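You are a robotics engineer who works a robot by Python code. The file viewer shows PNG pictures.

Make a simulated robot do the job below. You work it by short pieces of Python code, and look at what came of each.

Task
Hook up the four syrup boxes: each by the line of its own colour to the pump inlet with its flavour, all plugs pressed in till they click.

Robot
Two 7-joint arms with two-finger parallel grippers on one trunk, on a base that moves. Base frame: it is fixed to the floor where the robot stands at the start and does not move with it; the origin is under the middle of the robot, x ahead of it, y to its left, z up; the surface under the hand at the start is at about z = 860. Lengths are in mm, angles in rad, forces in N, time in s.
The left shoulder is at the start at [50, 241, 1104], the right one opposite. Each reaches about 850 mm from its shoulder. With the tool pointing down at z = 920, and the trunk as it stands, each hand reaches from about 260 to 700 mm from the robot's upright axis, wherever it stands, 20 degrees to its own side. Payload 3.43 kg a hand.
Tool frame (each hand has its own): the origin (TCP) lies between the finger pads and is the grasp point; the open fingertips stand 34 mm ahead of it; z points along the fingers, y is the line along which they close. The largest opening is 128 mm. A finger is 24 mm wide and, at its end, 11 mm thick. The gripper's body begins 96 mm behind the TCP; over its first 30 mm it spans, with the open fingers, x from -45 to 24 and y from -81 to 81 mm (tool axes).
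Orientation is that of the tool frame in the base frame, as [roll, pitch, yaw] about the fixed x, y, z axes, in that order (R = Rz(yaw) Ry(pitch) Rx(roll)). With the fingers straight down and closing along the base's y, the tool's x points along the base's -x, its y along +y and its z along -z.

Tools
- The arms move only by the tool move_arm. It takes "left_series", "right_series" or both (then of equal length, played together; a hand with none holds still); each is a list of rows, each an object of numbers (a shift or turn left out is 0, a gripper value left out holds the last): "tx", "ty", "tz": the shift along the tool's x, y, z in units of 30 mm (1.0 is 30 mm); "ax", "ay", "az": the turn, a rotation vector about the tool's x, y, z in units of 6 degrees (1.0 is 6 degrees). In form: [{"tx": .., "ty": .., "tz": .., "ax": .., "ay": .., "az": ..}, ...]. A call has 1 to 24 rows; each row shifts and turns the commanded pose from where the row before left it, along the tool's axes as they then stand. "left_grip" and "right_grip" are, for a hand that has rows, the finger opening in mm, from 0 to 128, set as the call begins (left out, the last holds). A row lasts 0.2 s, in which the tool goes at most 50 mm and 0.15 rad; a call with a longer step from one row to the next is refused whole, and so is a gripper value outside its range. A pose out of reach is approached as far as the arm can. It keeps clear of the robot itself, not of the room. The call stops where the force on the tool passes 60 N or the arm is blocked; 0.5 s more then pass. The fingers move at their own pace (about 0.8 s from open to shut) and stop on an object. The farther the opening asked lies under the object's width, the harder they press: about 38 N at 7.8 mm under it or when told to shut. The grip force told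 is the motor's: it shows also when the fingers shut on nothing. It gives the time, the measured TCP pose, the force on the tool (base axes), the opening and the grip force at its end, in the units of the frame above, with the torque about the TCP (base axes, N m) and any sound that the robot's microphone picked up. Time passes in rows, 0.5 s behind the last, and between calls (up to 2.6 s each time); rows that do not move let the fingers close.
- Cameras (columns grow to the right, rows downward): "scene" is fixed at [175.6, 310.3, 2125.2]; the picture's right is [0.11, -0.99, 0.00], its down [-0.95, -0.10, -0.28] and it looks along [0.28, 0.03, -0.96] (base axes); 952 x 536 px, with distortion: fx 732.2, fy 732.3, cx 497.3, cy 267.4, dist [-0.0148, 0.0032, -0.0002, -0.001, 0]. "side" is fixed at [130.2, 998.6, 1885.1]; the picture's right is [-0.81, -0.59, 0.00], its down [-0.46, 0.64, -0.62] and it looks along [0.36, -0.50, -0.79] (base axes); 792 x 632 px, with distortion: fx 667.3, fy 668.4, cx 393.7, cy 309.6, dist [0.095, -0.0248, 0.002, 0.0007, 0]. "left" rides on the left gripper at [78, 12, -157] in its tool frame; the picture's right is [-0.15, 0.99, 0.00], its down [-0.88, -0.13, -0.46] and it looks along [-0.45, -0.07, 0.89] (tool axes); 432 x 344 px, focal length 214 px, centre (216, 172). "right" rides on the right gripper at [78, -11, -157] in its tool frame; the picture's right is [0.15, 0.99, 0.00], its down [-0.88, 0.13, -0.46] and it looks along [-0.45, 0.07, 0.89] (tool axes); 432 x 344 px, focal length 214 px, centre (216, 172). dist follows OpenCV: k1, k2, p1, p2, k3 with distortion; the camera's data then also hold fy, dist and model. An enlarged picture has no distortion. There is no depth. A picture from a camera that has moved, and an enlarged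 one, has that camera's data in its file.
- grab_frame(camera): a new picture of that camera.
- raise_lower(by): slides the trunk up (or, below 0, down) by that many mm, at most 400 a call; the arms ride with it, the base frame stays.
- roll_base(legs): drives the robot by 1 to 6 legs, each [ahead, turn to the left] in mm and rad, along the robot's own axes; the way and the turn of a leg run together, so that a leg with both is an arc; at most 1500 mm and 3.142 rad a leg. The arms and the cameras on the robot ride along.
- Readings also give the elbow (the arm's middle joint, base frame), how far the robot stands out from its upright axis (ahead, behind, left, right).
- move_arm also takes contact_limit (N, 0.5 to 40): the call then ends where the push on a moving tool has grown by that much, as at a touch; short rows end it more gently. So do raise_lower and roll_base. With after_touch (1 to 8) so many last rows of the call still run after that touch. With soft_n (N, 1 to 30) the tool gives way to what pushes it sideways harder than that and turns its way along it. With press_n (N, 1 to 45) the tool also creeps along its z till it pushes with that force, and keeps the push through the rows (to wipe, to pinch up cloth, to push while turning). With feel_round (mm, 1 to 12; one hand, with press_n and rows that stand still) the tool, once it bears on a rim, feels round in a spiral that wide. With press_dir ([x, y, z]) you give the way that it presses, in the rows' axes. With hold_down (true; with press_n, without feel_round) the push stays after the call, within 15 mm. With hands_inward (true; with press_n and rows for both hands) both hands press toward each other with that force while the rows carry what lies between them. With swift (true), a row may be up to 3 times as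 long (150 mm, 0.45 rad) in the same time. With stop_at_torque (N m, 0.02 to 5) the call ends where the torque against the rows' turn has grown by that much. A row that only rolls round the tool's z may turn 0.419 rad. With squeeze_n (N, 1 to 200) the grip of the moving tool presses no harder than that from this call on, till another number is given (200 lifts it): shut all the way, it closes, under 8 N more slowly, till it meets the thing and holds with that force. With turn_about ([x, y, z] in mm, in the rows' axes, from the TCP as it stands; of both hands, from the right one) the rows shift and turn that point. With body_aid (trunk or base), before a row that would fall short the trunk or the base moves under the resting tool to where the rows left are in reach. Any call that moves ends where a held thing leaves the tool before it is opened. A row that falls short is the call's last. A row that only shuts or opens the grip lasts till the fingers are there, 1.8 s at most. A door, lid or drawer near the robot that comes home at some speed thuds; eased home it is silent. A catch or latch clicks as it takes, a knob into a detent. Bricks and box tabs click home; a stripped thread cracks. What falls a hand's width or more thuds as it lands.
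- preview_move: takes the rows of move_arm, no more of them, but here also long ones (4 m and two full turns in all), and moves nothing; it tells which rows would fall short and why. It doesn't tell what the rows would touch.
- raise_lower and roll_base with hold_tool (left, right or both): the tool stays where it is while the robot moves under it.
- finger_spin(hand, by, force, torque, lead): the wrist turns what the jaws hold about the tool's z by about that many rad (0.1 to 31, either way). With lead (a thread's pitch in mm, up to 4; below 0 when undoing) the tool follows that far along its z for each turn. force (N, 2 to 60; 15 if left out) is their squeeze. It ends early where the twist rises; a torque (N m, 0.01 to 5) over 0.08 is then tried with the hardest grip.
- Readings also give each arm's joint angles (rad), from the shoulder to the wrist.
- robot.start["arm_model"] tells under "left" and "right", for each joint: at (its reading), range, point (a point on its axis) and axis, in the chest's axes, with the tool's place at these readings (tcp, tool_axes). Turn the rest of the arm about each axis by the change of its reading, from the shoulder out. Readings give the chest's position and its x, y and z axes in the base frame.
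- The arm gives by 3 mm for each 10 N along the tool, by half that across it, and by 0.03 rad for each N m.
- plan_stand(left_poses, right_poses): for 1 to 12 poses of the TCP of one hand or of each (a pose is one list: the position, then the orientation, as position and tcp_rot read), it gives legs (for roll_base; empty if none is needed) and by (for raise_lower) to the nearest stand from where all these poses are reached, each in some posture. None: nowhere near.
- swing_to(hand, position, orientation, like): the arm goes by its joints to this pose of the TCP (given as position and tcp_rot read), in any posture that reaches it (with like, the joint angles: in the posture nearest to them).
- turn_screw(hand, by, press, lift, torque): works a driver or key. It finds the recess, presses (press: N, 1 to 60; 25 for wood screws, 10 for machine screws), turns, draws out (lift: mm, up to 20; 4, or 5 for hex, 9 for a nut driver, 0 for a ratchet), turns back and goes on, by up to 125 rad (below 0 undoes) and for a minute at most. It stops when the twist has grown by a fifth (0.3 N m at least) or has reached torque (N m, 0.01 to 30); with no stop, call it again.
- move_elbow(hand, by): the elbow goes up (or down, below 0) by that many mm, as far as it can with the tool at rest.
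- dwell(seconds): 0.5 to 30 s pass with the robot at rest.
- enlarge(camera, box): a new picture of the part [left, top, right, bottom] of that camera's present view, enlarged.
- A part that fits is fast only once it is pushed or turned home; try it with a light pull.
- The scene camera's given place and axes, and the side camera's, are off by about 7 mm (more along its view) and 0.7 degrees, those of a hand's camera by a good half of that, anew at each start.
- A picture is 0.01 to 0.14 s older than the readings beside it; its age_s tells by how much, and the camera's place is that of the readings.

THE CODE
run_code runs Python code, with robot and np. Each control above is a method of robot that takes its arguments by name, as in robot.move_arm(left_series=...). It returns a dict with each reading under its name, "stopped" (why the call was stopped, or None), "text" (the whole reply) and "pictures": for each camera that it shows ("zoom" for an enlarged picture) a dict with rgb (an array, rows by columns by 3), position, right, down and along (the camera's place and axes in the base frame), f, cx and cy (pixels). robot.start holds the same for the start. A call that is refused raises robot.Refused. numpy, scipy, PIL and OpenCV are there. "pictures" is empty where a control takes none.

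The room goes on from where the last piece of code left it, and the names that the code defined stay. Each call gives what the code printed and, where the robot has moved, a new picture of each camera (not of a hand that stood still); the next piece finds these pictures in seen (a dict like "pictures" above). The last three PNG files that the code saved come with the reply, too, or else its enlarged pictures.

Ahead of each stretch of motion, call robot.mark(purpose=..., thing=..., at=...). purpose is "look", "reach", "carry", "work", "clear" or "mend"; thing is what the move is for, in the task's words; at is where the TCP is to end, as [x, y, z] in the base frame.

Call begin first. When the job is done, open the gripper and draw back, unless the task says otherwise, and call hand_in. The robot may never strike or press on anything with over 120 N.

Request:
begin()

```text
The code runs in /workdir/runs/start0.
time: 0.0
left_position: [372.6, 234.1, 1171.8]
left_tcp_rot: [3.141, 0.002, -3.139]
left_ft_force: [-0.7, 0.2, -0.2]
left_wrist_torque: [0.01, -0.01, 0.0]
left_gripper_width: 128.2
left_gripper_force: 0.1
left_joint angles: [-0.337, 2.477, 0.883, 1.649, 2.452, -1.752, 0.73]
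left_elbow: [142.6, 419.3, 1338.6]
right_position: [365.8, -64.9, 1223.5]
right_tcp_rot: [3.14, -0.001, 3.142]
right_ft_force: [0.4, 0.2, -0.2]
right_wrist_torque: [0.02, -0.04, 0.01]
right_gripper_width: 127.9
right_gripper_force: 0.0
right_joint angles: [2.356, 0.288, -1.482, 1.314, -0.86, 2.011, -1.915]
right_elbow: [263.3, -310.9, 1321.7]
trunk travel left (down, up): [-275.0, 126.0]
robot x, y, heading: [-2.2, 1.7, 0.002]
stands out: [420.0, 280.0, 495.0, 374.0]
chest position: [0.3, 0.2, 1102.8]
chest axes: [[1.0, 0.0, 0.0], [0.0, 1.0, 0.0], [0.0, 0.0, 1.0]]
at 0 s; pictures: scene, right, left, side
```

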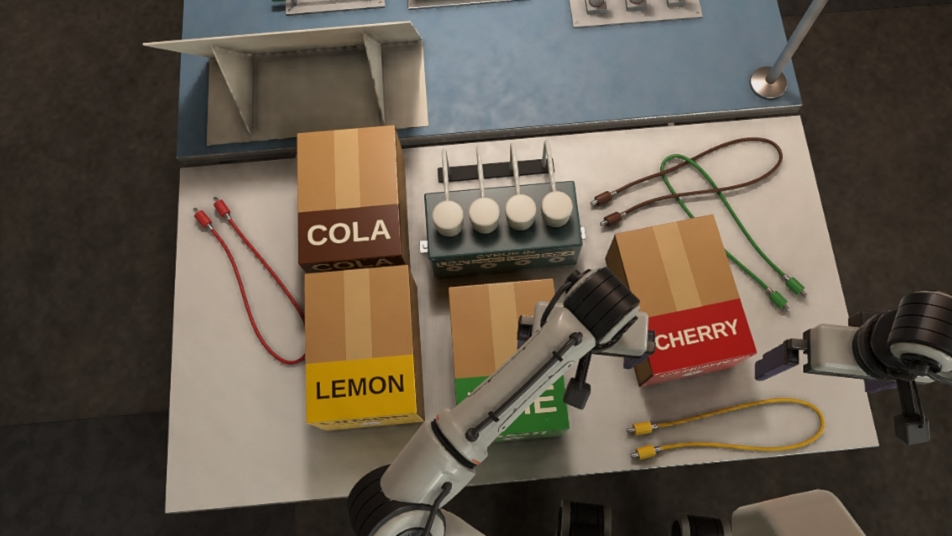

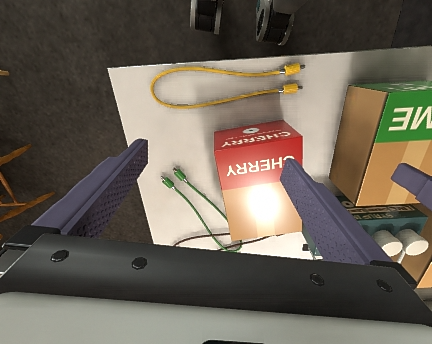

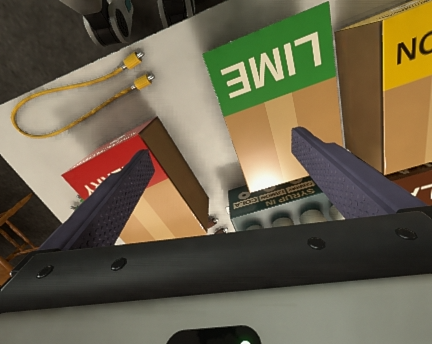

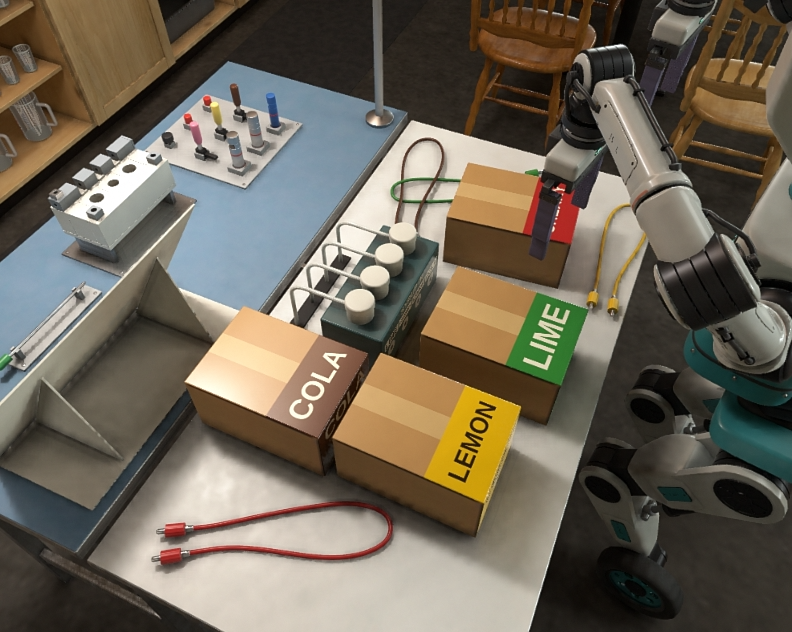

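```python
from PIL import Image
import json
print(robot.start.keys())
print(json.dumps(robot.start['arm_model']))
def save(p,name):
    Image.fromarray(np.asarray(p['rgb']).astype('uint8')).save(name)
def zoom(cam,box,name):
    r=robot.enlarge(camera=cam,box=box)
    p=r['pictures']['zoom']
    save(p,name)
    return p
z1=zoom('scene',[400,130,620,300],'z1.png')
z2=zoom('scene',[280,200,440,320],'z2.png')
z3=zoom('side',[260,200,480,420],'z3.png')
print({k:v for k,v in z1.items() if k!='rgb'}, z1['rgb'].shape)
for k,p in robot.start['pictures'].items(): print(k,{a:b for a,b in p.items() if a!='rgb'})
```

```text
dict_keys(['stopped', 'text', 'time', 'left_position', 'left_tcp_rot', 'left_ft_force', 'left_wrist_torque', 'left_gripper_width', 'left_gripper_force', 'left_joint angles', 'left_elbow', 'right_position', 'right_tcp_rot', 'right_ft_force', 'right_wrist_torque', 'right_gripper_width', 'right_gripper_force', 'right_joint angles', 'right_elbow', 'trunk travel left (down, up)', 'robot x, y, heading', 'stands out', 'chest position', 'chest axes', 'pictures', 'arm_model'])
{"left": {"at": [-0.33667, 2.47575, 0.88296, 1.64916, 2.45184, -1.75266, 0.72937], "range": [[-1.15192, 2.96706], [-0.40143, 2.56563], [-2.56563, 2.56563], [0.03491, 2.51327], [-2.86234, 2.86234], [-2.00713, 2.00713], [-3.00197, 3.00197]], "point": [[50.0, 176.8, 0.0], [50.0, 241.2, 0.0], [74.2, 298.6, 69.0], [145.7, 420.5, 234.9], [222.5, 369.0, 267.6], [372.3, 235.6, 304.6], [372.4, 235.6, 249.6]], "axis": [[0.0, -1.0, 0.0], [0.9438, 0.0, -0.3304], [-0.2598, -0.6177, -0.7423], [0.5997, 0.4993, -0.6254], [-0.7342, 0.6541, -0.1818], [-0.6651, -0.7467, -0.0004], [-0.001, 0.0003, 1.0]], "slides": [false, false, false, false, false, false, false], "tcp": [372.6, 235.5, 68.6], "tool_axes": [[-1.0, -0.0017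, -0.001], [-0.0017, 1.0, -0.0003], [0.001, -0.0003, -1.0]]}, "right": {"at": [2.35672, 0.2885, -1.48248, 1.31441, -0.86115, 2.00992, -1.91463], "range": [[-1.15192, 2.96706], [-0.40143, 2.56563], [-2.56563, 2.56563], [0.03491, 2.51327], [-2.86234, 2.86234], [-2.00713, 2.00713], [-3.00197, 3.00197]], "point": [[50.0, -176.7, 0.0], [50.0, -241.1, 0.0], [113.0, -267.6, 63.1], [262.8, -310.2, 215.5], [304.5, -238.8, 268.2], [366.8, -65.1, 355.2], [366.8, -65.0, 300.2]], "axis": [[0.0, -1.0, 0.0], [0.7075, 0.0, -0.7067], [0.6775, -0.2844, 0.6783], [-0.7225, -0.0845, 0.6862], [0.3052, 0.8516, 0.4262], [-0.9414, 0.3374, -0.0001], [0.0005, 0.0011, -1.0]], "slides": [false, false, false, false, false, false, false], "tcp": [366.9, -64.9, 119.2], "tool_axes": [[-1.0, 0.0003, -0.0005], [0.0003, 1.0, 0.0011], [0.0005, 0.0011, -1.0]]}}
{'position': array([ 175.6,  310.3, 2125.2]), 'right': array([ 0.1053, -0.9944,  0.    ]), 'down': array([-0.9534, -0.101 , -0.2844]), 'along': array([ 0.2828,  0.0299, -0.9587]), 'f': 2309.3, 'cx': 435.5, 'cy': 433.7, 'age_s': 0.05} (537, 952, 3)
scene {'position': array([ 175.6,  310.3, 2125.2]), 'right': array([ 0.1053, -0.9944,  0.    ]), 'down': array([-0.9534, -0.101 , -0.2844]), 'along': array([ 0.2828,  0.0299, -0.9587]), 'f': 732.2, 'cx': 497.3, 'cy': 267.4, 'fy': 732.3, 'dist': array([-0.0148,  0.0032, -0.0002, -0.001 ,  0.    ]), 'model': 'radial', 'age_s': 0.05}
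right {'position': array([ 289.1,  -79. , 1380.5]), 'right': array([-0.1449,  0.9895,  0.0014]), 'down': array([0.8805, 0.1282, 0.4564]), 'along': array([ 0.4514,  0.0673, -0.8897]), 'f': 213.9, 'cx': 216.0, 'cy': 172.0, 'age_s': 0.018}
left {'position': array([ 294.3,  246. , 1329. ]), 'right': array([ 0.1444,  0.9896, -0.0013]), 'down': array([ 0.8801, -0.1277,  0.4572]), 'along': array([ 0.4523, -0.0672, -0.8894]), 'f': 213.9, 'cx': 216.0, 'cy': 172.0, 'age_s': 0.037}
side {'position': array([ 130.2,  998.6, 1885.1]), 'right': array([-0.8108, -0.5854,  0.    ]), 'down': array([-0.4599,  0.637 , -0.6186]), 'along': array([ 0.3621, -0.5016, -0.7857]), 'f': 667.3, 'cx': 393.7, 'cy': 309.6, 'fy': 668.4, 'dist': array([ 0.095 , -0.0248,  0.002 ,  0.0007,  0.    ]), 'model': 'radial', 'age_s': 0.029}
at 0 s; pictures: z1.png, z2.png, z3.png
```

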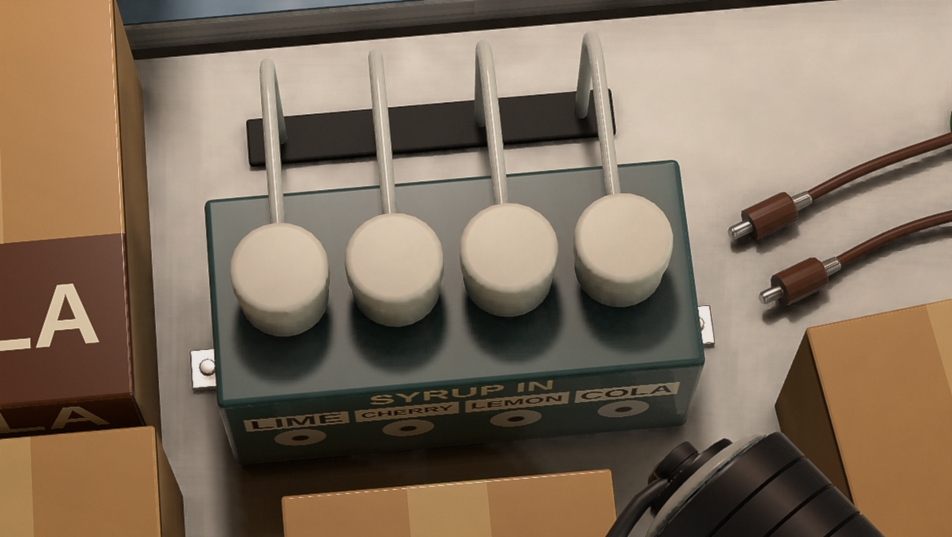

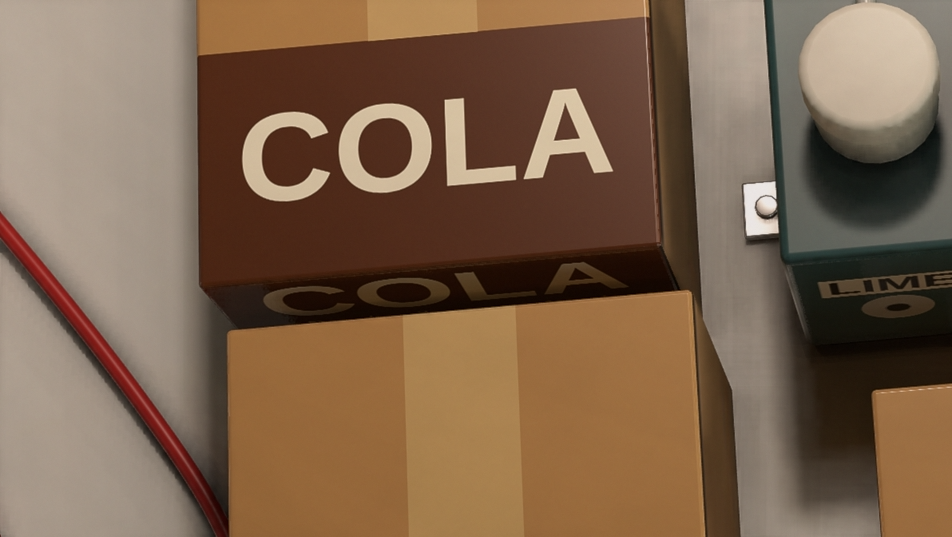

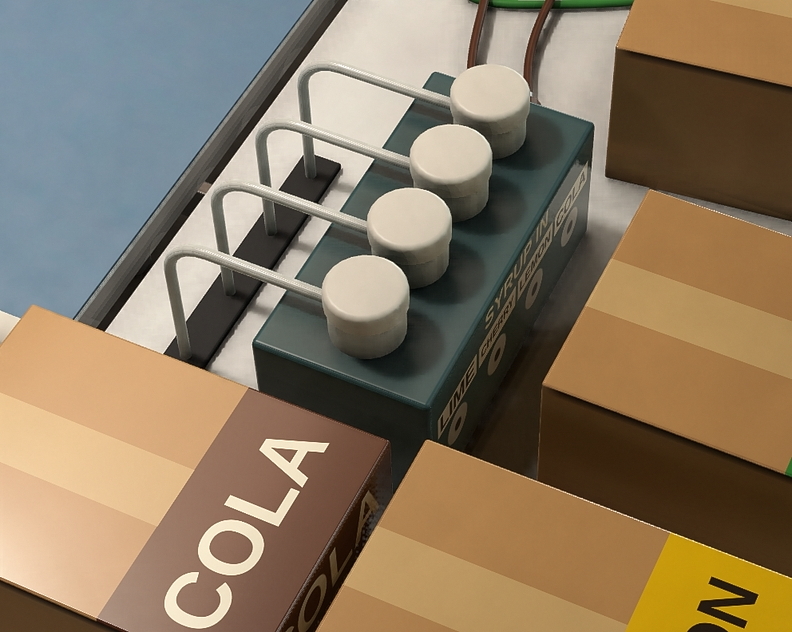

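```python
z4=zoom('scene',[280,350,600,470],'z1.png')
z5=zoom('scene',[600,300,860,480],'z2.png')
z6=zoom('right',[200,90,320,190],'z3.png')
```

```text
at 0 s; pictures: z1.png, z2.png, z3.png
```

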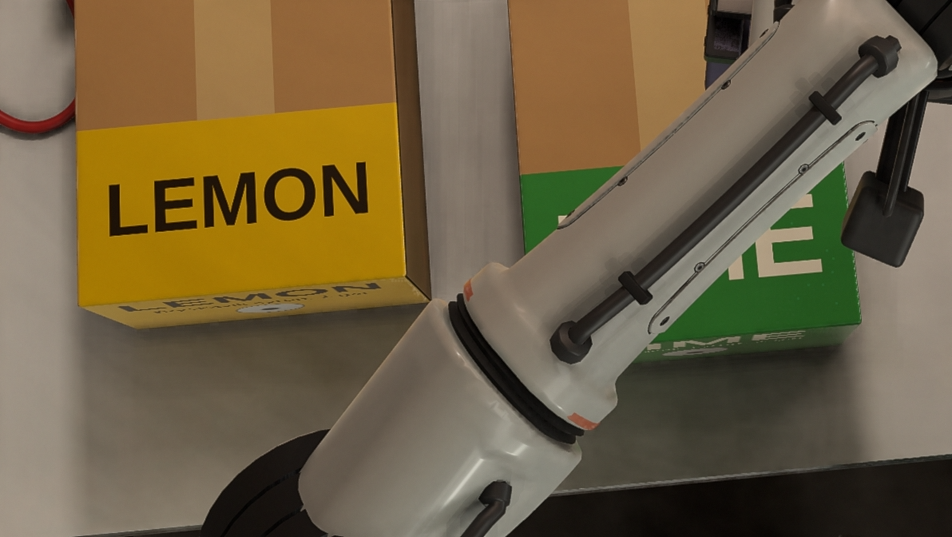

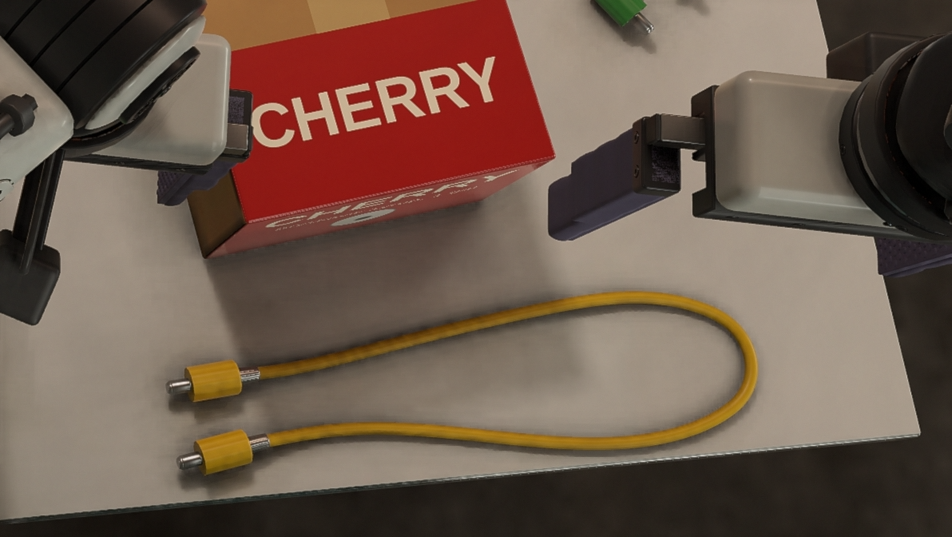

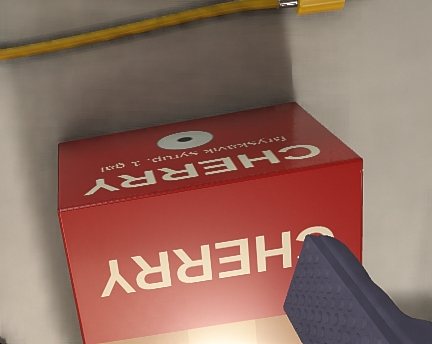

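```python
z7=zoom('scene',[570,120,840,320],'z1.png')
z8=zoom('side',[140,490,260,590],'z2.png')
z9=zoom('scene',[170,180,330,380],'z3.png')
```

```text
at 0 s; pictures: z1.png, z2.png, z3.png
```

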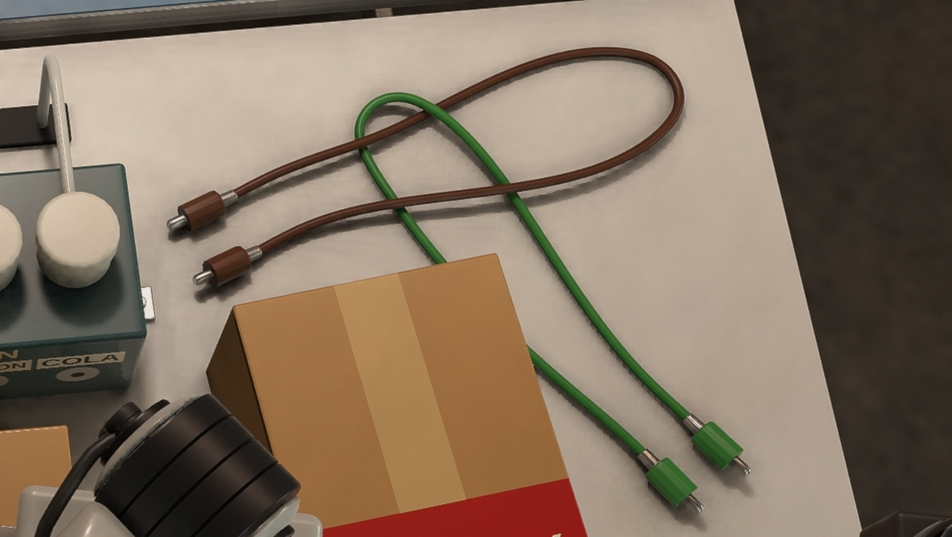

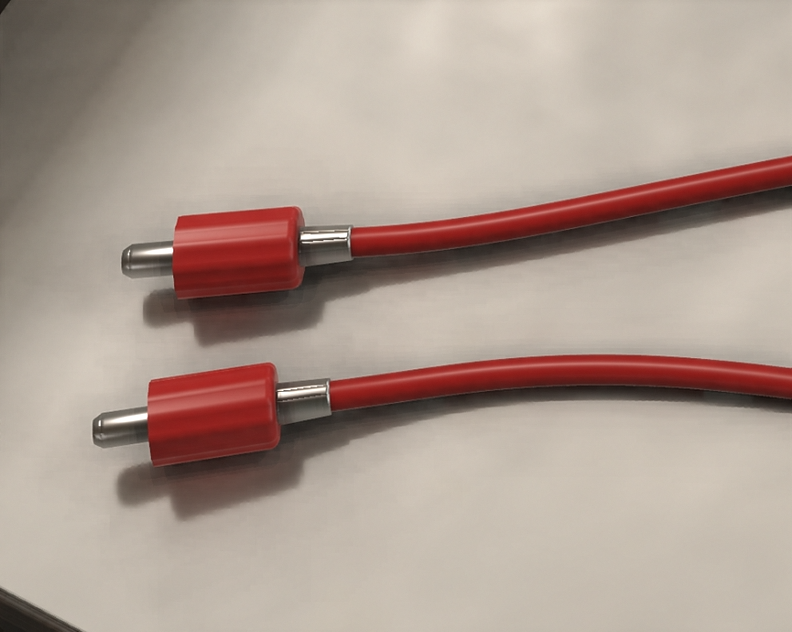

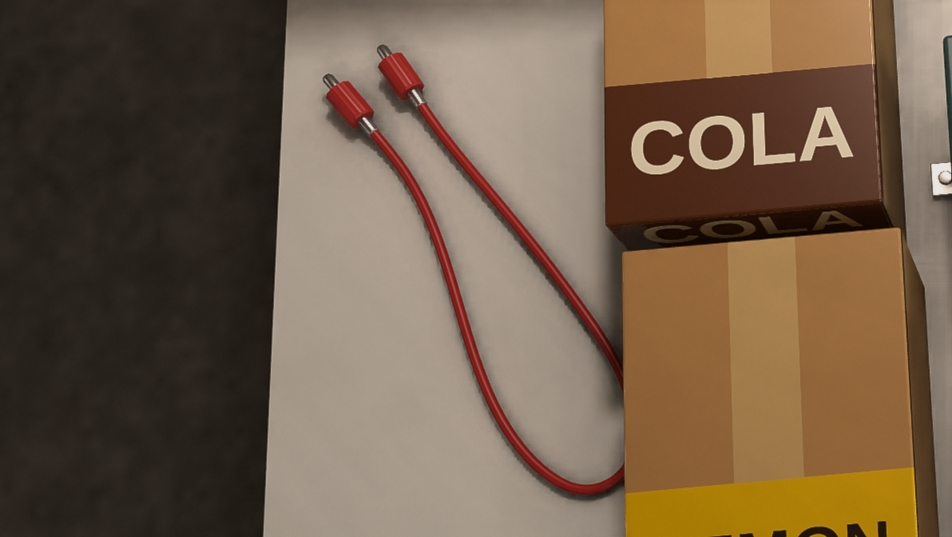

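```python
import cv2
from scipy.spatial.transform import Rotation as Rot
from scipy.optimize import least_squares
np.set_printoptions(precision=1,suppress=True,linewidth=160)
P0=robot.start['pictures']
def K(p): return np.array([[p['f'],0,p['cx']],[0,p.get('fy',p['f']),p['cy']],[0,0,1.]])
def Rc(p):
    M=np.array([p['right'],p['down'],p['along']],float)
    U,_,V=np.linalg.svd(M); return U@V
def ray(p,uv):
    uv=np.array(uv,float)
    if p.get('dist') is not None:
        n=cv2.undistortPoints(uv.reshape(1,1,2),K(p),np.array(p['dist'],float)).ravel()
    else:
        n=np.array([(uv[0]-p['cx'])/p['f'],(uv[1]-p['cy'])/p.get('fy',p['f'])])
    d=Rc(p).T@np.array([n[0],n[1],1]); return np.array(p['position'],float),d/np.linalg.norm(d)
def onz(p,uv,z):
    o,d=ray(p,uv); return o+d*(z-o[2])/d[2]
def onplane(p,uv,pt,n):
    o,d=ray(p,uv); return o+d*np.dot(np.array(pt)-o,n)/np.dot(d,n)
def proj(p,X):
    X=np.atleast_2d(np.array(X,float)); c=(X-p['position'])@Rc(p).T
    d=np.array(p['dist'],float) if p.get('dist') is not None else np.zeros(5)
    return cv2.projectPoints(c,np.zeros(3),np.zeros(3),K(p),d)[0].reshape(-1,2)
def tri(*obs):
    A=np.zeros((3,3));b=np.zeros(3);R=[]
    for p,uv in obs:
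        o,d=ray(p,uv);M=np.eye(3)-np.outer(d,d);A+=M;b+=M@o;R.append((o,M))
    X=np.linalg.solve(A,b)
    return X,[round(float(np.linalg.norm(M@(X-o))),1) for o,M in R]
sc,sd,cl,cr=P0['scene'],P0['side'],P0['left'],P0['right']
pts={
'cola_top_BL':((297,132),(184,381)),
'cola_top_BR':((394,125),(245,307)),
'cola_top_FL':((298,263),(320,443)),
'cola_top_FR':((402,255),(368,354)),
'lem_top_BL':((304,273),(333,439)),
'lem_top_BR':((409,265),(381,353)),
'lem_top_FL':((306,423),(487,503)),
'lem_top_FR':((416,414),(520,406)),
'lime_top_BL':((448,287),(420,333)),
'lime_top_BR':((553,279),(457,266)),
'lime_top_FR':((569,429),(588,308)),
'ch_top_BL':((616,234),(446,215)),
'ch_top_BR':((713,214),(465,163)),
'tab_far_R':((800,116),(411,120)),
'redtip1':((215,198),(156,531)),
'redtip2':((195,209),(152,560)),
'yeltip1':((627,432),(591,312)),
'yeltip2':((631,457),(612,320)),
}
for k,(a,b) in pts.items(): print(k,*tri((sc,a),(sd,b)))
for k,(a,b) in {'pTBL':((205,202),(253,343)),'pTFL':((220,404),(429,408)),'pTFR':((703,359),(594,123)),'pTBR':((677,161),(431,73)),'lime':((300,438),(458,423)),'cherry':((408,428),(497,354)),'lemon':((515,419),(534,289)),'cola':((623,409),(569,227))}.items():
    print(k,*tri((z1,a),(z3,b)))
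for uv in [(180,168),(165,513),(879,446),(800,116)]: print(uv,onz(sc,uv,860))
```

```text
cola_top_BL [735.2 724.7 963.1] [7.0, 7.0]
cola_top_BR [765.9 556.9 960.6] [5.3, 5.3]
cola_top_FL [496.3 679.8 953.9] [2.7, 2.7]
cola_top_FR [530.6 508.8 958.1] [5.9, 5.9]
lem_top_BL [480.3 665.2 960.2] [4.3, 4.3]
lem_top_BR [514.3 494.5 958.4] [5.7, 5.7]
lem_top_FL [239.2 616.1 966. ] [4.0, 4.0]
lem_top_FR [274.6 448.8 962.2] [7.3, 7.3]
lime_top_BL [482.6 424.7 962.9] [6.0, 6.0]
lime_top_BR [516.1 253.9 957.4] [6.1, 6.1]
lime_top_FR [275.6 208.7 964.1] [6.3, 6.3]
ch_top_BL [605.1 155.  960.2] [6.2, 6.2]
ch_top_BR [663.2  -9.9 950.7] [6.9, 6.9]
tab_far_R [ 944.7 -215.3  818. ] [6.4, 6.4]
redtip1 [646.1 899.9 837.1] [10.4, 10.4]
redtip2 [619.4 932.8 835.6] [9.1, 9.1]
yeltip1 [290.8  95.5 825.1] [4.8, 4.8]
yeltip2 [249.6  85.3 819.7] [4.8, 4.8]
pTBL [651.  489.5 940.7] [6.5, 6.5]
pTFL [535.1 465.4 940.6] [5.5, 5.5]
pTFR [587.3 208.5 938.8] [4.3, 4.3]
pTBR [705.5 231.5 934.5] [6.4, 6.4]
lime [540.8 426.5 874.4] [6.6, 6.6]
cherry [553.  366.4 873.6] [6.3, 6.3]
lemon [564.7 306.6 873.2] [6.3, 6.3]
cola [577.2 246.1 872. ] [6.0, 6.0]
(180, 168) [679.9 963.8 860. ]
(165, 513) [ 72.3 848.5 860. ]
(879, 446) [ 303.7 -325.2  860. ]
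(800, 116) [ 913.  -198.8  860. ]
at 0 s; pictures: none, as the robot has not moved
```

```python
Z={}
Z['sc_a']=zoom('scene',[270,110,590,290],'z1.png')
Z['sc_b']=zoom('scene',[280,255,600,445],'z2.png')
Z['sc_c']=zoom('scene',[580,200,940,470],'z3.png')
```

```text
at 0 s; pictures: z1.png, z2.png, z3.png
```

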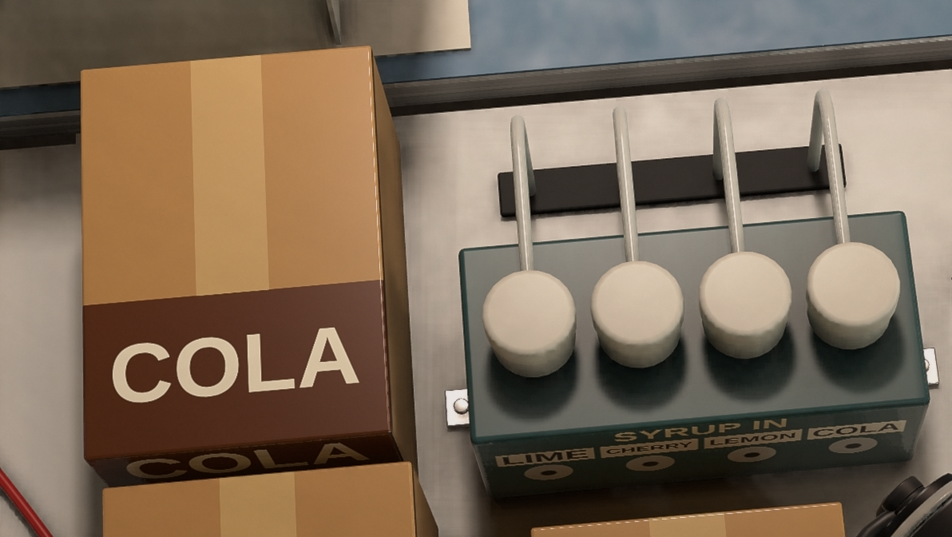

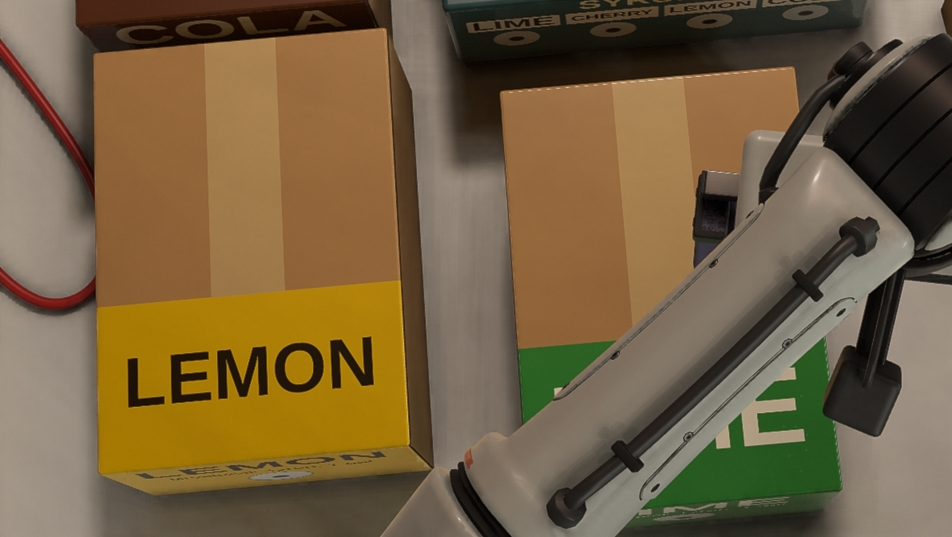

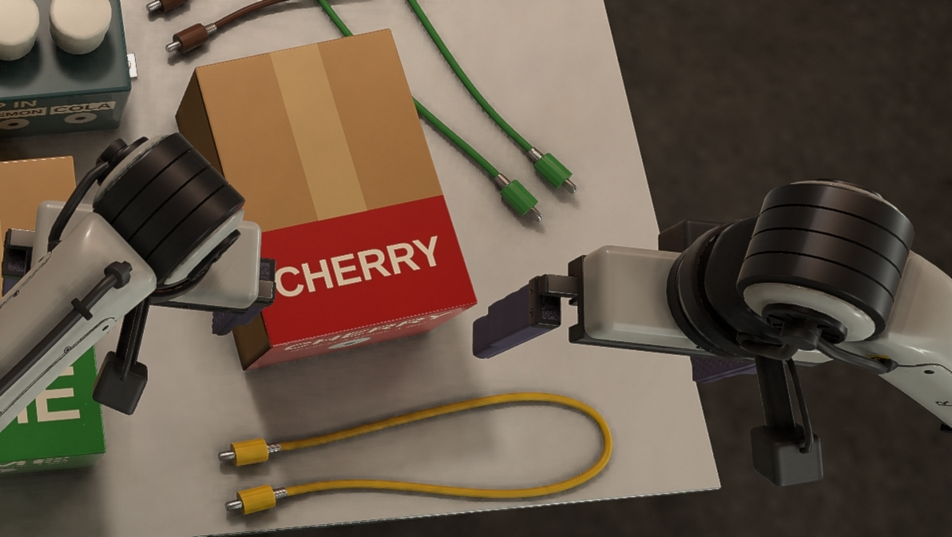

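```python
Z['sd_a']=zoom('side',[170,290,540,550],'z1.png')
Z['sd_b']=zoom('side',[400,140,660,430],'z2.png')
Z['sd_c']=zoom('side',[500,0,740,270],'z3.png')
```

```text
at 0 s; pictures: z1.png, z2.png, z3.png
```

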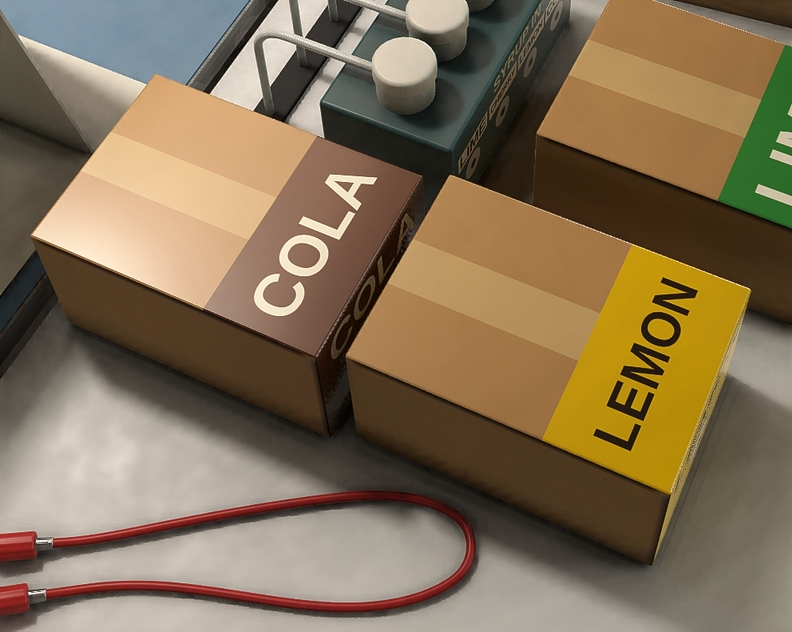

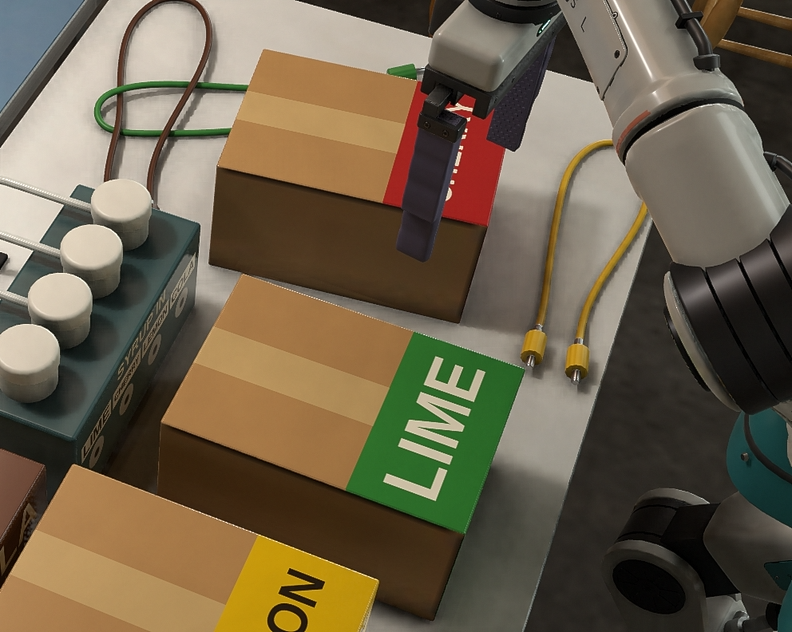

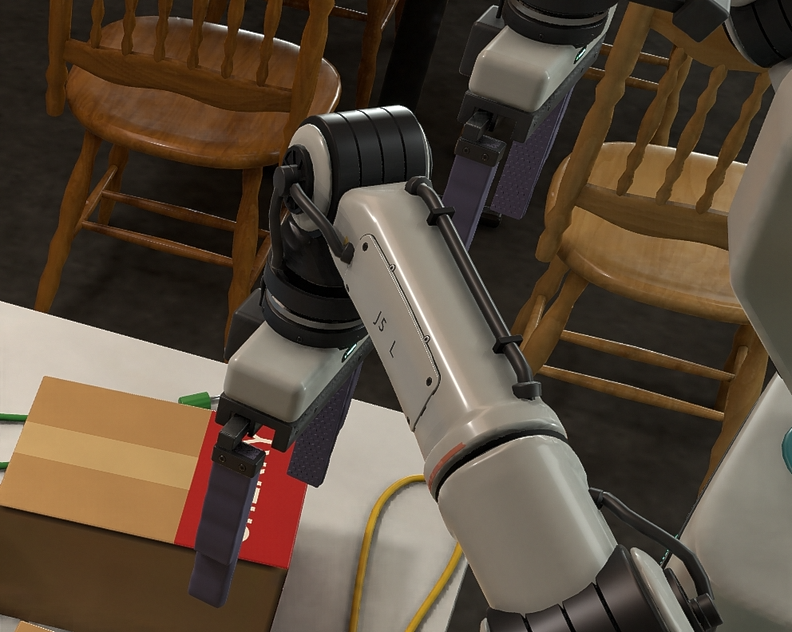

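```python
Z['l_a']=zoom('left',[190,0,432,240],'z1.png')
Z['l_b']=zoom('left',[0,30,230,250],'z2.png')
Z['r_a']=zoom('right',[100,40,320,260],'z3.png')
for k in Z: print(k,Z[k]['rgb'].shape,Z[k]['f'],Z[k]['cx'],Z[k]['cy'])
```

```text
sc_a (537, 952, 3) 2176.1 676.0 468.8
sc_b (537, 952, 3) 2064.5 637.5 35.0
sc_c (537, 952, 3) 1445.3 -37.2 133.7
sd_a (632, 792, 3) 1439.3 477.8 81.9
sd_b (632, 792, 3) 1463.8 101.3 369.6
sd_c (632, 792, 3) 1594.2 -132.6 725.2
l_a (344, 432, 3) 306.6 122.4 246.5
l_b (344, 432, 3) 334.5 337.7 222.0
r_a (344, 432, 3) 334.5 225.4 206.4
at 0 s; pictures: z1.png, z2.png, z3.png
```

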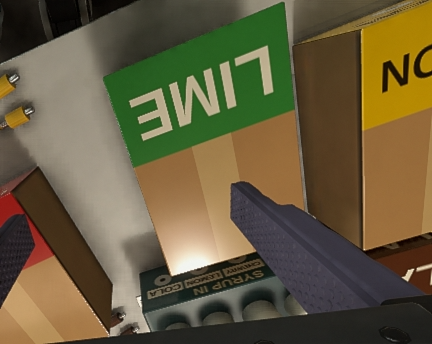

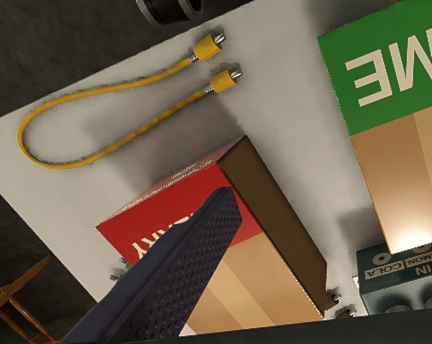

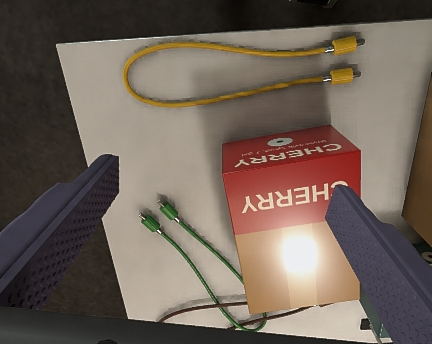

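```python
def Rtool(rpy): return Rot.from_euler('xyz',rpy).as_matrix()
st=robot.start
TL=(np.array(st['left_position']),Rtool(st['left_tcp_rot'])); TR=(np.array(st['right_position']),Rtool(st['right_tcp_rot']))
camof={'sc':'scene','sd':'side','l':'left','r':'right'}
picks={
'sc_a':{'cola tBL':(81,71),'cola tBR':(370,45),'cola tFL':(85,459),'cola tFR':(392,430),'cola bBR':(399,142),'lemon tBL':(103,489),'lemon tBR':(410,462),'lime tBL':(531,528),'lime tBR':(841,503)},
'sc_b':{'lemon tBL':(94,55),'lemon tBR':(386,28),'lemon tFL':(99,474),'lemon tFR':(410,445),'lemon bFR':(433,469),'lemon bFL':(154,495),'lemon bBR':(411,93),'lime tBL':(501,91),'lime tBR':(794,67),'lime tFR':(842,490),'lime bFR':(824,511)},
'sc_c':{'cherry tBL':(196,67),'cherry tBR':(390,29),'cherry tFR':(477,303),'cherry tFL':(270,345),'cherry bFL':(247,370),'cherry bBL':(176,117),'y1':(219,457),'y2':(226,507),'g1':(539,217),'g2':(575,189),'tabNR':(720,488)},
'sd_a':{'cola tBL':(31,237),'cola tBR':(156,74),'cola tFR':(424,177),'cola tFL':(316,357),'cola bBL':(71,324),'cola bFL':(329,436),'lemon tBL':(346,357),'lemon tBR':(451,175),'lemon tFR':(750,289),'lemon tFL':(670,494),'lemon bFL':(653,565),'lime tBL':(537,134)},
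'sd_b':{'cherry tBL':(217,166),'cherry tBR':(264,49),'cherry tFL':(488,226),'cherry bBL':(209,264),'cherry bFL':(459,322),'lime tBL':(161,422),'lime tBR':(243,274),'lime tFR':(524,369),'lime tFL':(464,533),'lime bFL':(433,618),'lemon tBR':(75,464),'lemon tFR':(377,579),'y1':(531,368),'y2':(576,382)},
'l_a':{'lime tFR':(103,77),'lime tFL':(284,2),'lime tBR':(171,276),'lemon tFR':(360,29),'lemon bFR':(294,45),'lemon tBR':(364,251),'cherry bFL':(38,167)},
'l_b':{'cherry tFR':(95,227),'cherry tFL':(217,164),'cherry bFL':(246,135),'lime tFR':(317,38),'lime tBR':(391,255),'y1':(242,72),'y2':(225,36)},
'r_a':{'cherry tFR':(223,174),'cherry tFL':(361,150),'cherry bFR':(222,143),'cherry bFL':(330,125),'cherry tBR':(250,314),'y1':(361,74),'y2':(365,42),'g1':(157,196),'g2':(139,213),'tabNR':(56,44)},
}
Z['z1']=z1;Z['z3']=z3;Z['z6']=z6
camname=lambda k:{'z1':'scene','z3':'side','z6':'right'}.get(k) or camof[k.split('_')[0]]
picks['z1']={'i0':(300,438),'i1':(408,428),'i2':(515,419),'i3':(623,409)}
picks['z3']={'i0':(458,423),'i1':(497,354),'i2':(534,289),'i3':(569,227)}
picks['z6']={'cherry s':(185,140),'cherry tFR':(60,210),'cherry tFL':(363,158),'cherry bFR':(59,143),'cherry bFL':(296,102)}
picks['sc_c']['cherry s']=(349,343); picks['sc_b']['lemon s']=(281,476); picks['sc_b']['lime s']=(684,518)
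picks['sd_c']={'fLLo':(205,602),'fLRi':(303,482),'fRRi':(508,215)}
picks['sc_c']['fRLo']=(473,339)
known={'fLLo':TL[0]+TL[1]@[0,74,34],'fLRi':TL[0]+TL[1]@[0,-64,34],'fRRi':TR[0]+TR[1]@[0,-64,34],'fRLo':TR[0]+TR[1]@[0,74,34]}
boxes=['cola','lemon','lime','cherry']
free=['y1','y2','g1','g2','tabNR']
def corr(p,c):
    # c: shift in camera axes (mm), rotation vector in camera axes (rad)
    q=dict(p); R=Rc(p); q['position']=np.array(p['position'],float)+R.T@c[:3]
    R2=Rot.from_rotvec(c[3:]).as_matrix().T@R
    q['right'],q['down'],q['along']=R2; return q
def boxpt(b,dims,zt,code):
    L,W,H,hs=dims
    if code=='s': l=np.array([-L/2,0,hs])
    else: l=np.array([(L/2 if code[1]=='B' else -L/2),(W/2 if code[2]=='L' else -W/2),H if code[0]=='t' else 0])
    c,s=np.cos(b[2]),np.sin(b[2]); return np.array([b[0]+c*l[0]-s*l[1],b[1]+s*l[0]+c*l[1],zt+l[2]])
cams=['scene','side','left','right']
def unpack(x):
    C={c:x[6*i:6*i+6] for i,c in enumerate(cams)}; zt=x[24]; dims=x[25:29]
    B={b:x[29+3*i:32+3*i] for i,b in enumerate(boxes)}; pump=x[41:46]
    F={f:x[46+3*i:49+3*i] for i,f in enumerate(free)}
    return C,zt,dims,B,pump,F
def point(n,zt,dims,B,pump,F):
    if n in known: return known[n]
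    if n in F: return F[n]
    if n[0]=='i' and len(n)==2:
        t=(1.5-int(n[1]))*pump[4]; return np.array([pump[0]-np.sin(pump[3])*t,pump[1]+np.cos(pump[3])*t,pump[2]])
    b,c=n.split(); return boxpt(B[b],dims,zt,c)
def res(x,verbose=False):
    C,zt,dims,B,pump,F=unpack(x); r=[]
    for k,d in picks.items():
        q=corr(Z[k],C[camname(k)])
        for n,uv in d.items():
            e=proj(q,point(n,zt,dims,B,pump,F))[0]-uv
            r+=list(e/(2.5 if n in known else 1.0))
            if verbose and np.abs(e).max()>1.8: print(k,n,e)
    for c in cams:
        s=1 if c in('scene','side') else .55
        r+=list(C[c][:3]/(s*np.array([4,4,7])))+list(C[c][3:]/(s*0.008))
    r.append((F['tabNR'][2]-zt)/0.5)
    return np.array(r)
x0=np.r_[np.zeros(24),840,240,170,120,50,630,617,.2,377,556,.2,378,338,.2,515,25,.34,560,336,880,.2,60,290,95,850,250,85,850,500,-200,850,520,-220,850,300,-325,840]
sol=least_squares(res,x0,loss='soft_l1',x_scale='jac')
C,zt,dims,B,pump,F=unpack(sol.x); res(sol.x,True)
np.set_printoptions(precision=3)
print(C,zt,dims,B,pump,F,sep='\n')
cov=np.linalg.inv(sol.jac.T@sol.jac); print(np.sqrt(np.diag(cov))[24:46])
np.set_printoptions(precision=1)
```

```text
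sc_b lemon bBR [-0.1 -2.9]
sc_c cherry tFL [1.9 1.4]
sc_c cherry bFL [-3.5  0.4]
sc_c fRLo [2.2 2.9]
sd_a cola tFR [-1.9 -1.3]
sd_a cola bBL [-0.7 -2.2]
sd_a cola bFL [2.1 0.3]
sd_b lime bFL [0.4 2.3]
sd_b lemon tFR [1.8 1. ]
l_a lemon bFR [-1.8  1.5]
{'scene': array([-1.655,  1.628, -0.416,  0.021, -0.012, -0.006]), 'side': array([ 1.056, -1.577, -6.958,  0.006, -0.01 , -0.007]), 'left': array([-0.695,  3.15 ,  7.85 , -0.003, -0.006,  0.002]), 'right': array([-0.015, -3.385,  1.702, -0.001,  0.005,  0.003])}
862.2420560721921
[238.819 168.768 127.429  41.451]
{'cola': array([636.857, 629.826,   0.207]), 'lemon': array([386.25 , 567.777,   0.205]), 'lime': array([389.687, 331.826,   0.199]), 'cherry': array([525.192,  60.02 ,   0.319])}
[566.892 354.428 906.093   0.204  59.889]
{'y1': array([307.578, 121.065, 872.039]), 'y2': array([267.427, 112.753, 873.206]), 'g1': array([ 559.126, -160.917,  838.538]), 'g2': array([ 582.333, -184.953,  862.069]), 'tabNR': array([ 331.361, -303.323,  862.235])}
[2.714 1.066 0.747 0.98  1.813 2.203 2.656 0.003 1.684 2.18  0.003 1.282 1.638 0.003 1.449 1.874 0.004 1.672 1.923 2.61  0.005 0.342]
at 0 s; pictures: none, as the robot has not moved
```

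```python
CC={k:v.copy() for k,v in C.items()}
YAW=0.204; O=np.array([566.9,354.4,0.]); ZT=861.5
RT=Rot.from_euler('z',YAW).as_matrix()
def T2B(p): return O+np.array(p,float)@RT.T
def B2T(p): return (np.array(p,float)-O)@RT
def ortho(p,z,ur=(-450,330),vr=(-650,650),s=1.0,grid=50):
    us=np.arange(ur[1],ur[0],-1/s); vs=np.arange(vr[1],vr[0],-1/s)
    U,V=np.meshgrid(us,vs,indexing='ij'); X=T2B(np.stack([U,V,np.full_like(U,z)],-1).reshape(-1,3))
    c=(X-p['position'])@Rc(p).T; x=c[:,0]/c[:,2]; y=c[:,1]/c[:,2]
    if p.get('dist') is not None:
        k1,k2,p1,p2,k3=p['dist']; r2=x*x+y*y; f=1+k1*r2+k2*r2**2
        x,y=x*f+2*p1*x*y+p2*(r2+2*x*x),y*f+p1*(r2+2*y*y)+2*p2*x*y
    mx=(x*p['f']+p['cx']).reshape(U.shape).astype('float32'); my=(y*p.get('fy',p['f'])+p['cy']).reshape(U.shape).astype('float32')
    im=cv2.remap(np.asarray(p['rgb']).astype('uint8'),mx,my,cv2.INTER_CUBIC).copy()
    if grid:
        ov=im.copy()
        for u in range(int(np.ceil(ur[0]/grid))*grid,int(ur[1]),grid):
            yy=int(round((ur[1]-u)*s)); cv2.line(ov,(0,yy),(im.shape[1],yy),(0,255,255),1); cv2.putText(im,str(u),(2,yy-2),0,.4,(0,255,255),1);cv2.putText(ov,str(u),(2,yy-2),0,.4,(0,255,255),1)
        for v in range(int(np.ceil(vr[0]/grid))*grid,int(vr[1]),grid):
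            xx=int(round((vr[1]-v)*s)); cv2.line(ov,(xx,0),(xx,im.shape[0]),(0,255,255),1); cv2.putText(im,str(v),(xx+2,12),0,.4,(0,255,255),1);cv2.putText(ov,str(v),(xx+2,12),0,.4,(0,255,255),1)
        im=cv2.addWeighted(im,.75,ov,.25,0)
    return im
def sv(im,n): Image.fromarray(im).save(n)
sv(ortho(corr(sc,CC['scene']),866),'z1.png')
sv(ortho(corr(sd,CC['side']),866),'z2.png')
for b in B: print(b,B2T([*B[b][:2],0]),np.degrees(B[b][2]-YAW))
print('robot',B2T([0,0,0]))
def plen(p,uvs,z=866):
    from scipy.interpolate import splprep,splev
    X=np.array([onz(p,uv,z) for uv in uvs]); t,_=splprep(X[:,:2].T,s=0); Y=np.array(splev(np.linspace(0,1,400),t)).T
    return np.linalg.norm(np.diff(Y,axis=0),axis=1).sum()
S=lambda p:corr(p,CC['scene']); D=lambda p:corr(p,CC['side'])
print('yellow',plen(S(z5),[(261,373),(340,358),(450,329),(560,304),(640,298),(715,315),(750,365),(730,412),(660,439),(570,442),(450,434),(350,429),(271,439)]))
print('brown',plen(S(z7),[(236,194),(290,166),(360,143),(440,105),(520,68),(600,50),(660,64),(679,100),(650,142),(590,170),(510,187),(400,201),(320,219),(262,250)]))
print('green',plen(S(z7),[(688,418),(630,365),(570,285),(515,198),(475,145),(430,108),(395,96),(362,115),(365,153),(400,208),(440,261),(535,359),(590,403),(644,452)]))
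print('red',plen(D(Z['sd_a']),[(54,542),(130,535),(230,515),(330,497),(400,497),(455,516),(472,548),(450,585),(390,605),(320,606),(220,594),(130,586),(47,594)]))
for n,uv in {'tip':(122,260),'bf':(175,256),'bb':(301,247),'fer':(352,242),'side1':(236,210),'side2':(238,294),'pin1':(150,243),'pin2':(151,276)}.items(): print(n,B2T(onz(D(z8),uv,873)))
for n,(a,b) in {'pTBL':((205,202),(253,343)),'pTFL':((220,404),(429,408)),'pTFR':((703,359),(594,123)),'pTBR':((677,161),(431,73)),'k0':((280,265),(365,286)),'k3':((623,235),(490,93)),'pipe0':((267,62),(180,250))}.items():
    X,e=tri((S(z1),a),(D(z3),b)); print(n,B2T(X),e)
```

```text
cola [124.3 255.5   0. ] 0.19817585650632089
lemon [-133.7  245.6    0. ] 0.055603878373198176
lime [-178.1   13.8    0. ] -0.30913071826437705
cherry [-100.5 -279.8    0. ] 6.583054201512402
robot [-626.9 -232.2    0. ]
yellow 595.8917240081554
brown 696.5276677752255
green 645.0302425776993
red 648.2165181733758
tip [192.1 526.7 873. ]
bf [181.1 520.6 873. ]
bb [154.9 506.1 873. ]
fer [144.4 500.  873. ]
side1 [174.6 505.1 873. ]
side2 [161.8 521.9 873. ]
pin1 [188.5 520.5 873. ]
pin2 [183.4 527.  873. ]
pTBL [118.  129.  970.6] [0.3, 0.3]
pTFL [  1.2 128.  970.3] [0.4, 0.4]
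pTFR [   2.2 -128.6  970.2] [0.8, 0.8]
pTBR [ 120.9 -129.5  966. ] [1.0, 1.0]
k0 [  60.8   89.1 1010.2] [0.2, 0.2]
k3 [  60.9  -90.1 1008.6] [0.8, 0.8]
pipe0 [192.   89.3 980.2] [1.3, 1.3]
at 0 s; pictures: z1.png, z2.png
```

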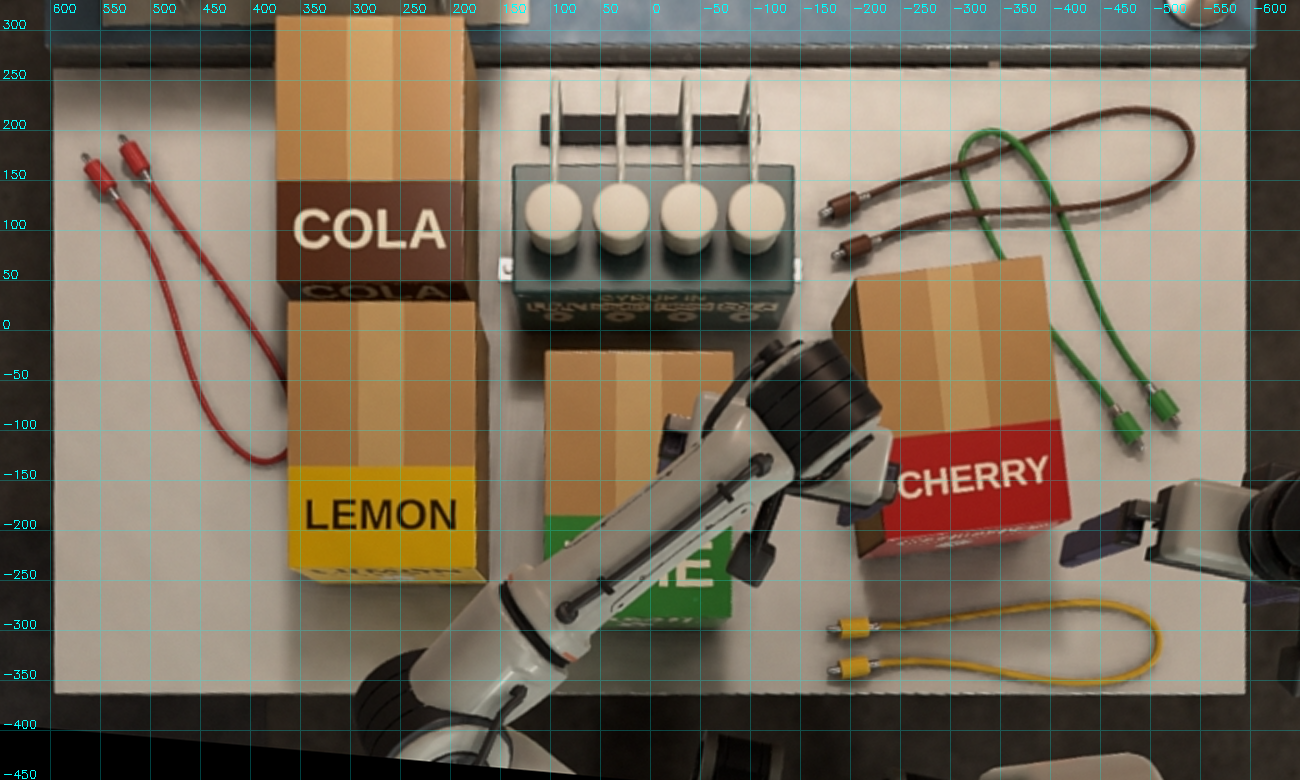

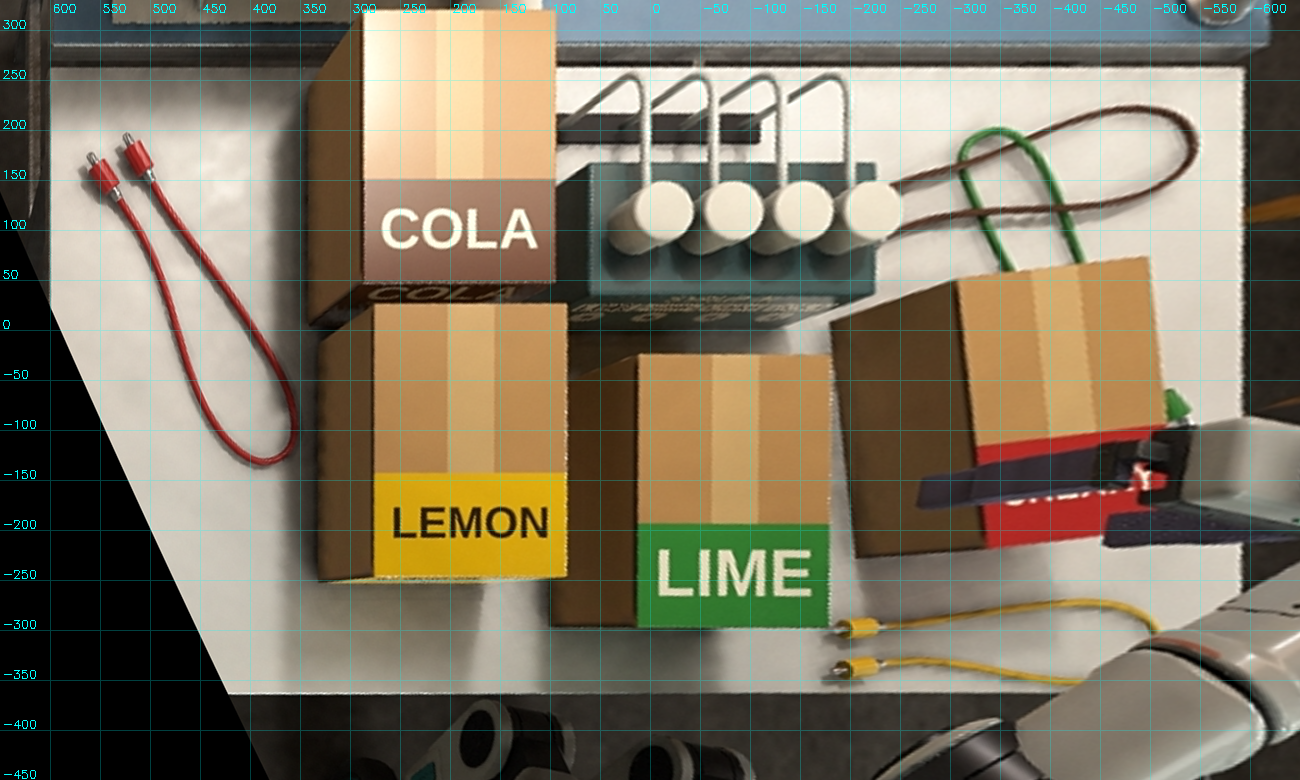

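```python
za=zoom('scene',[640,135,760,215],'z1.png')
zb=zoom('side',[375,130,480,230],'z2.png')
zc=zoom('side',[520,280,792,632],'z3.png')
```

```text
at 0 s; pictures: z1.png, z2.png, z3.png
```

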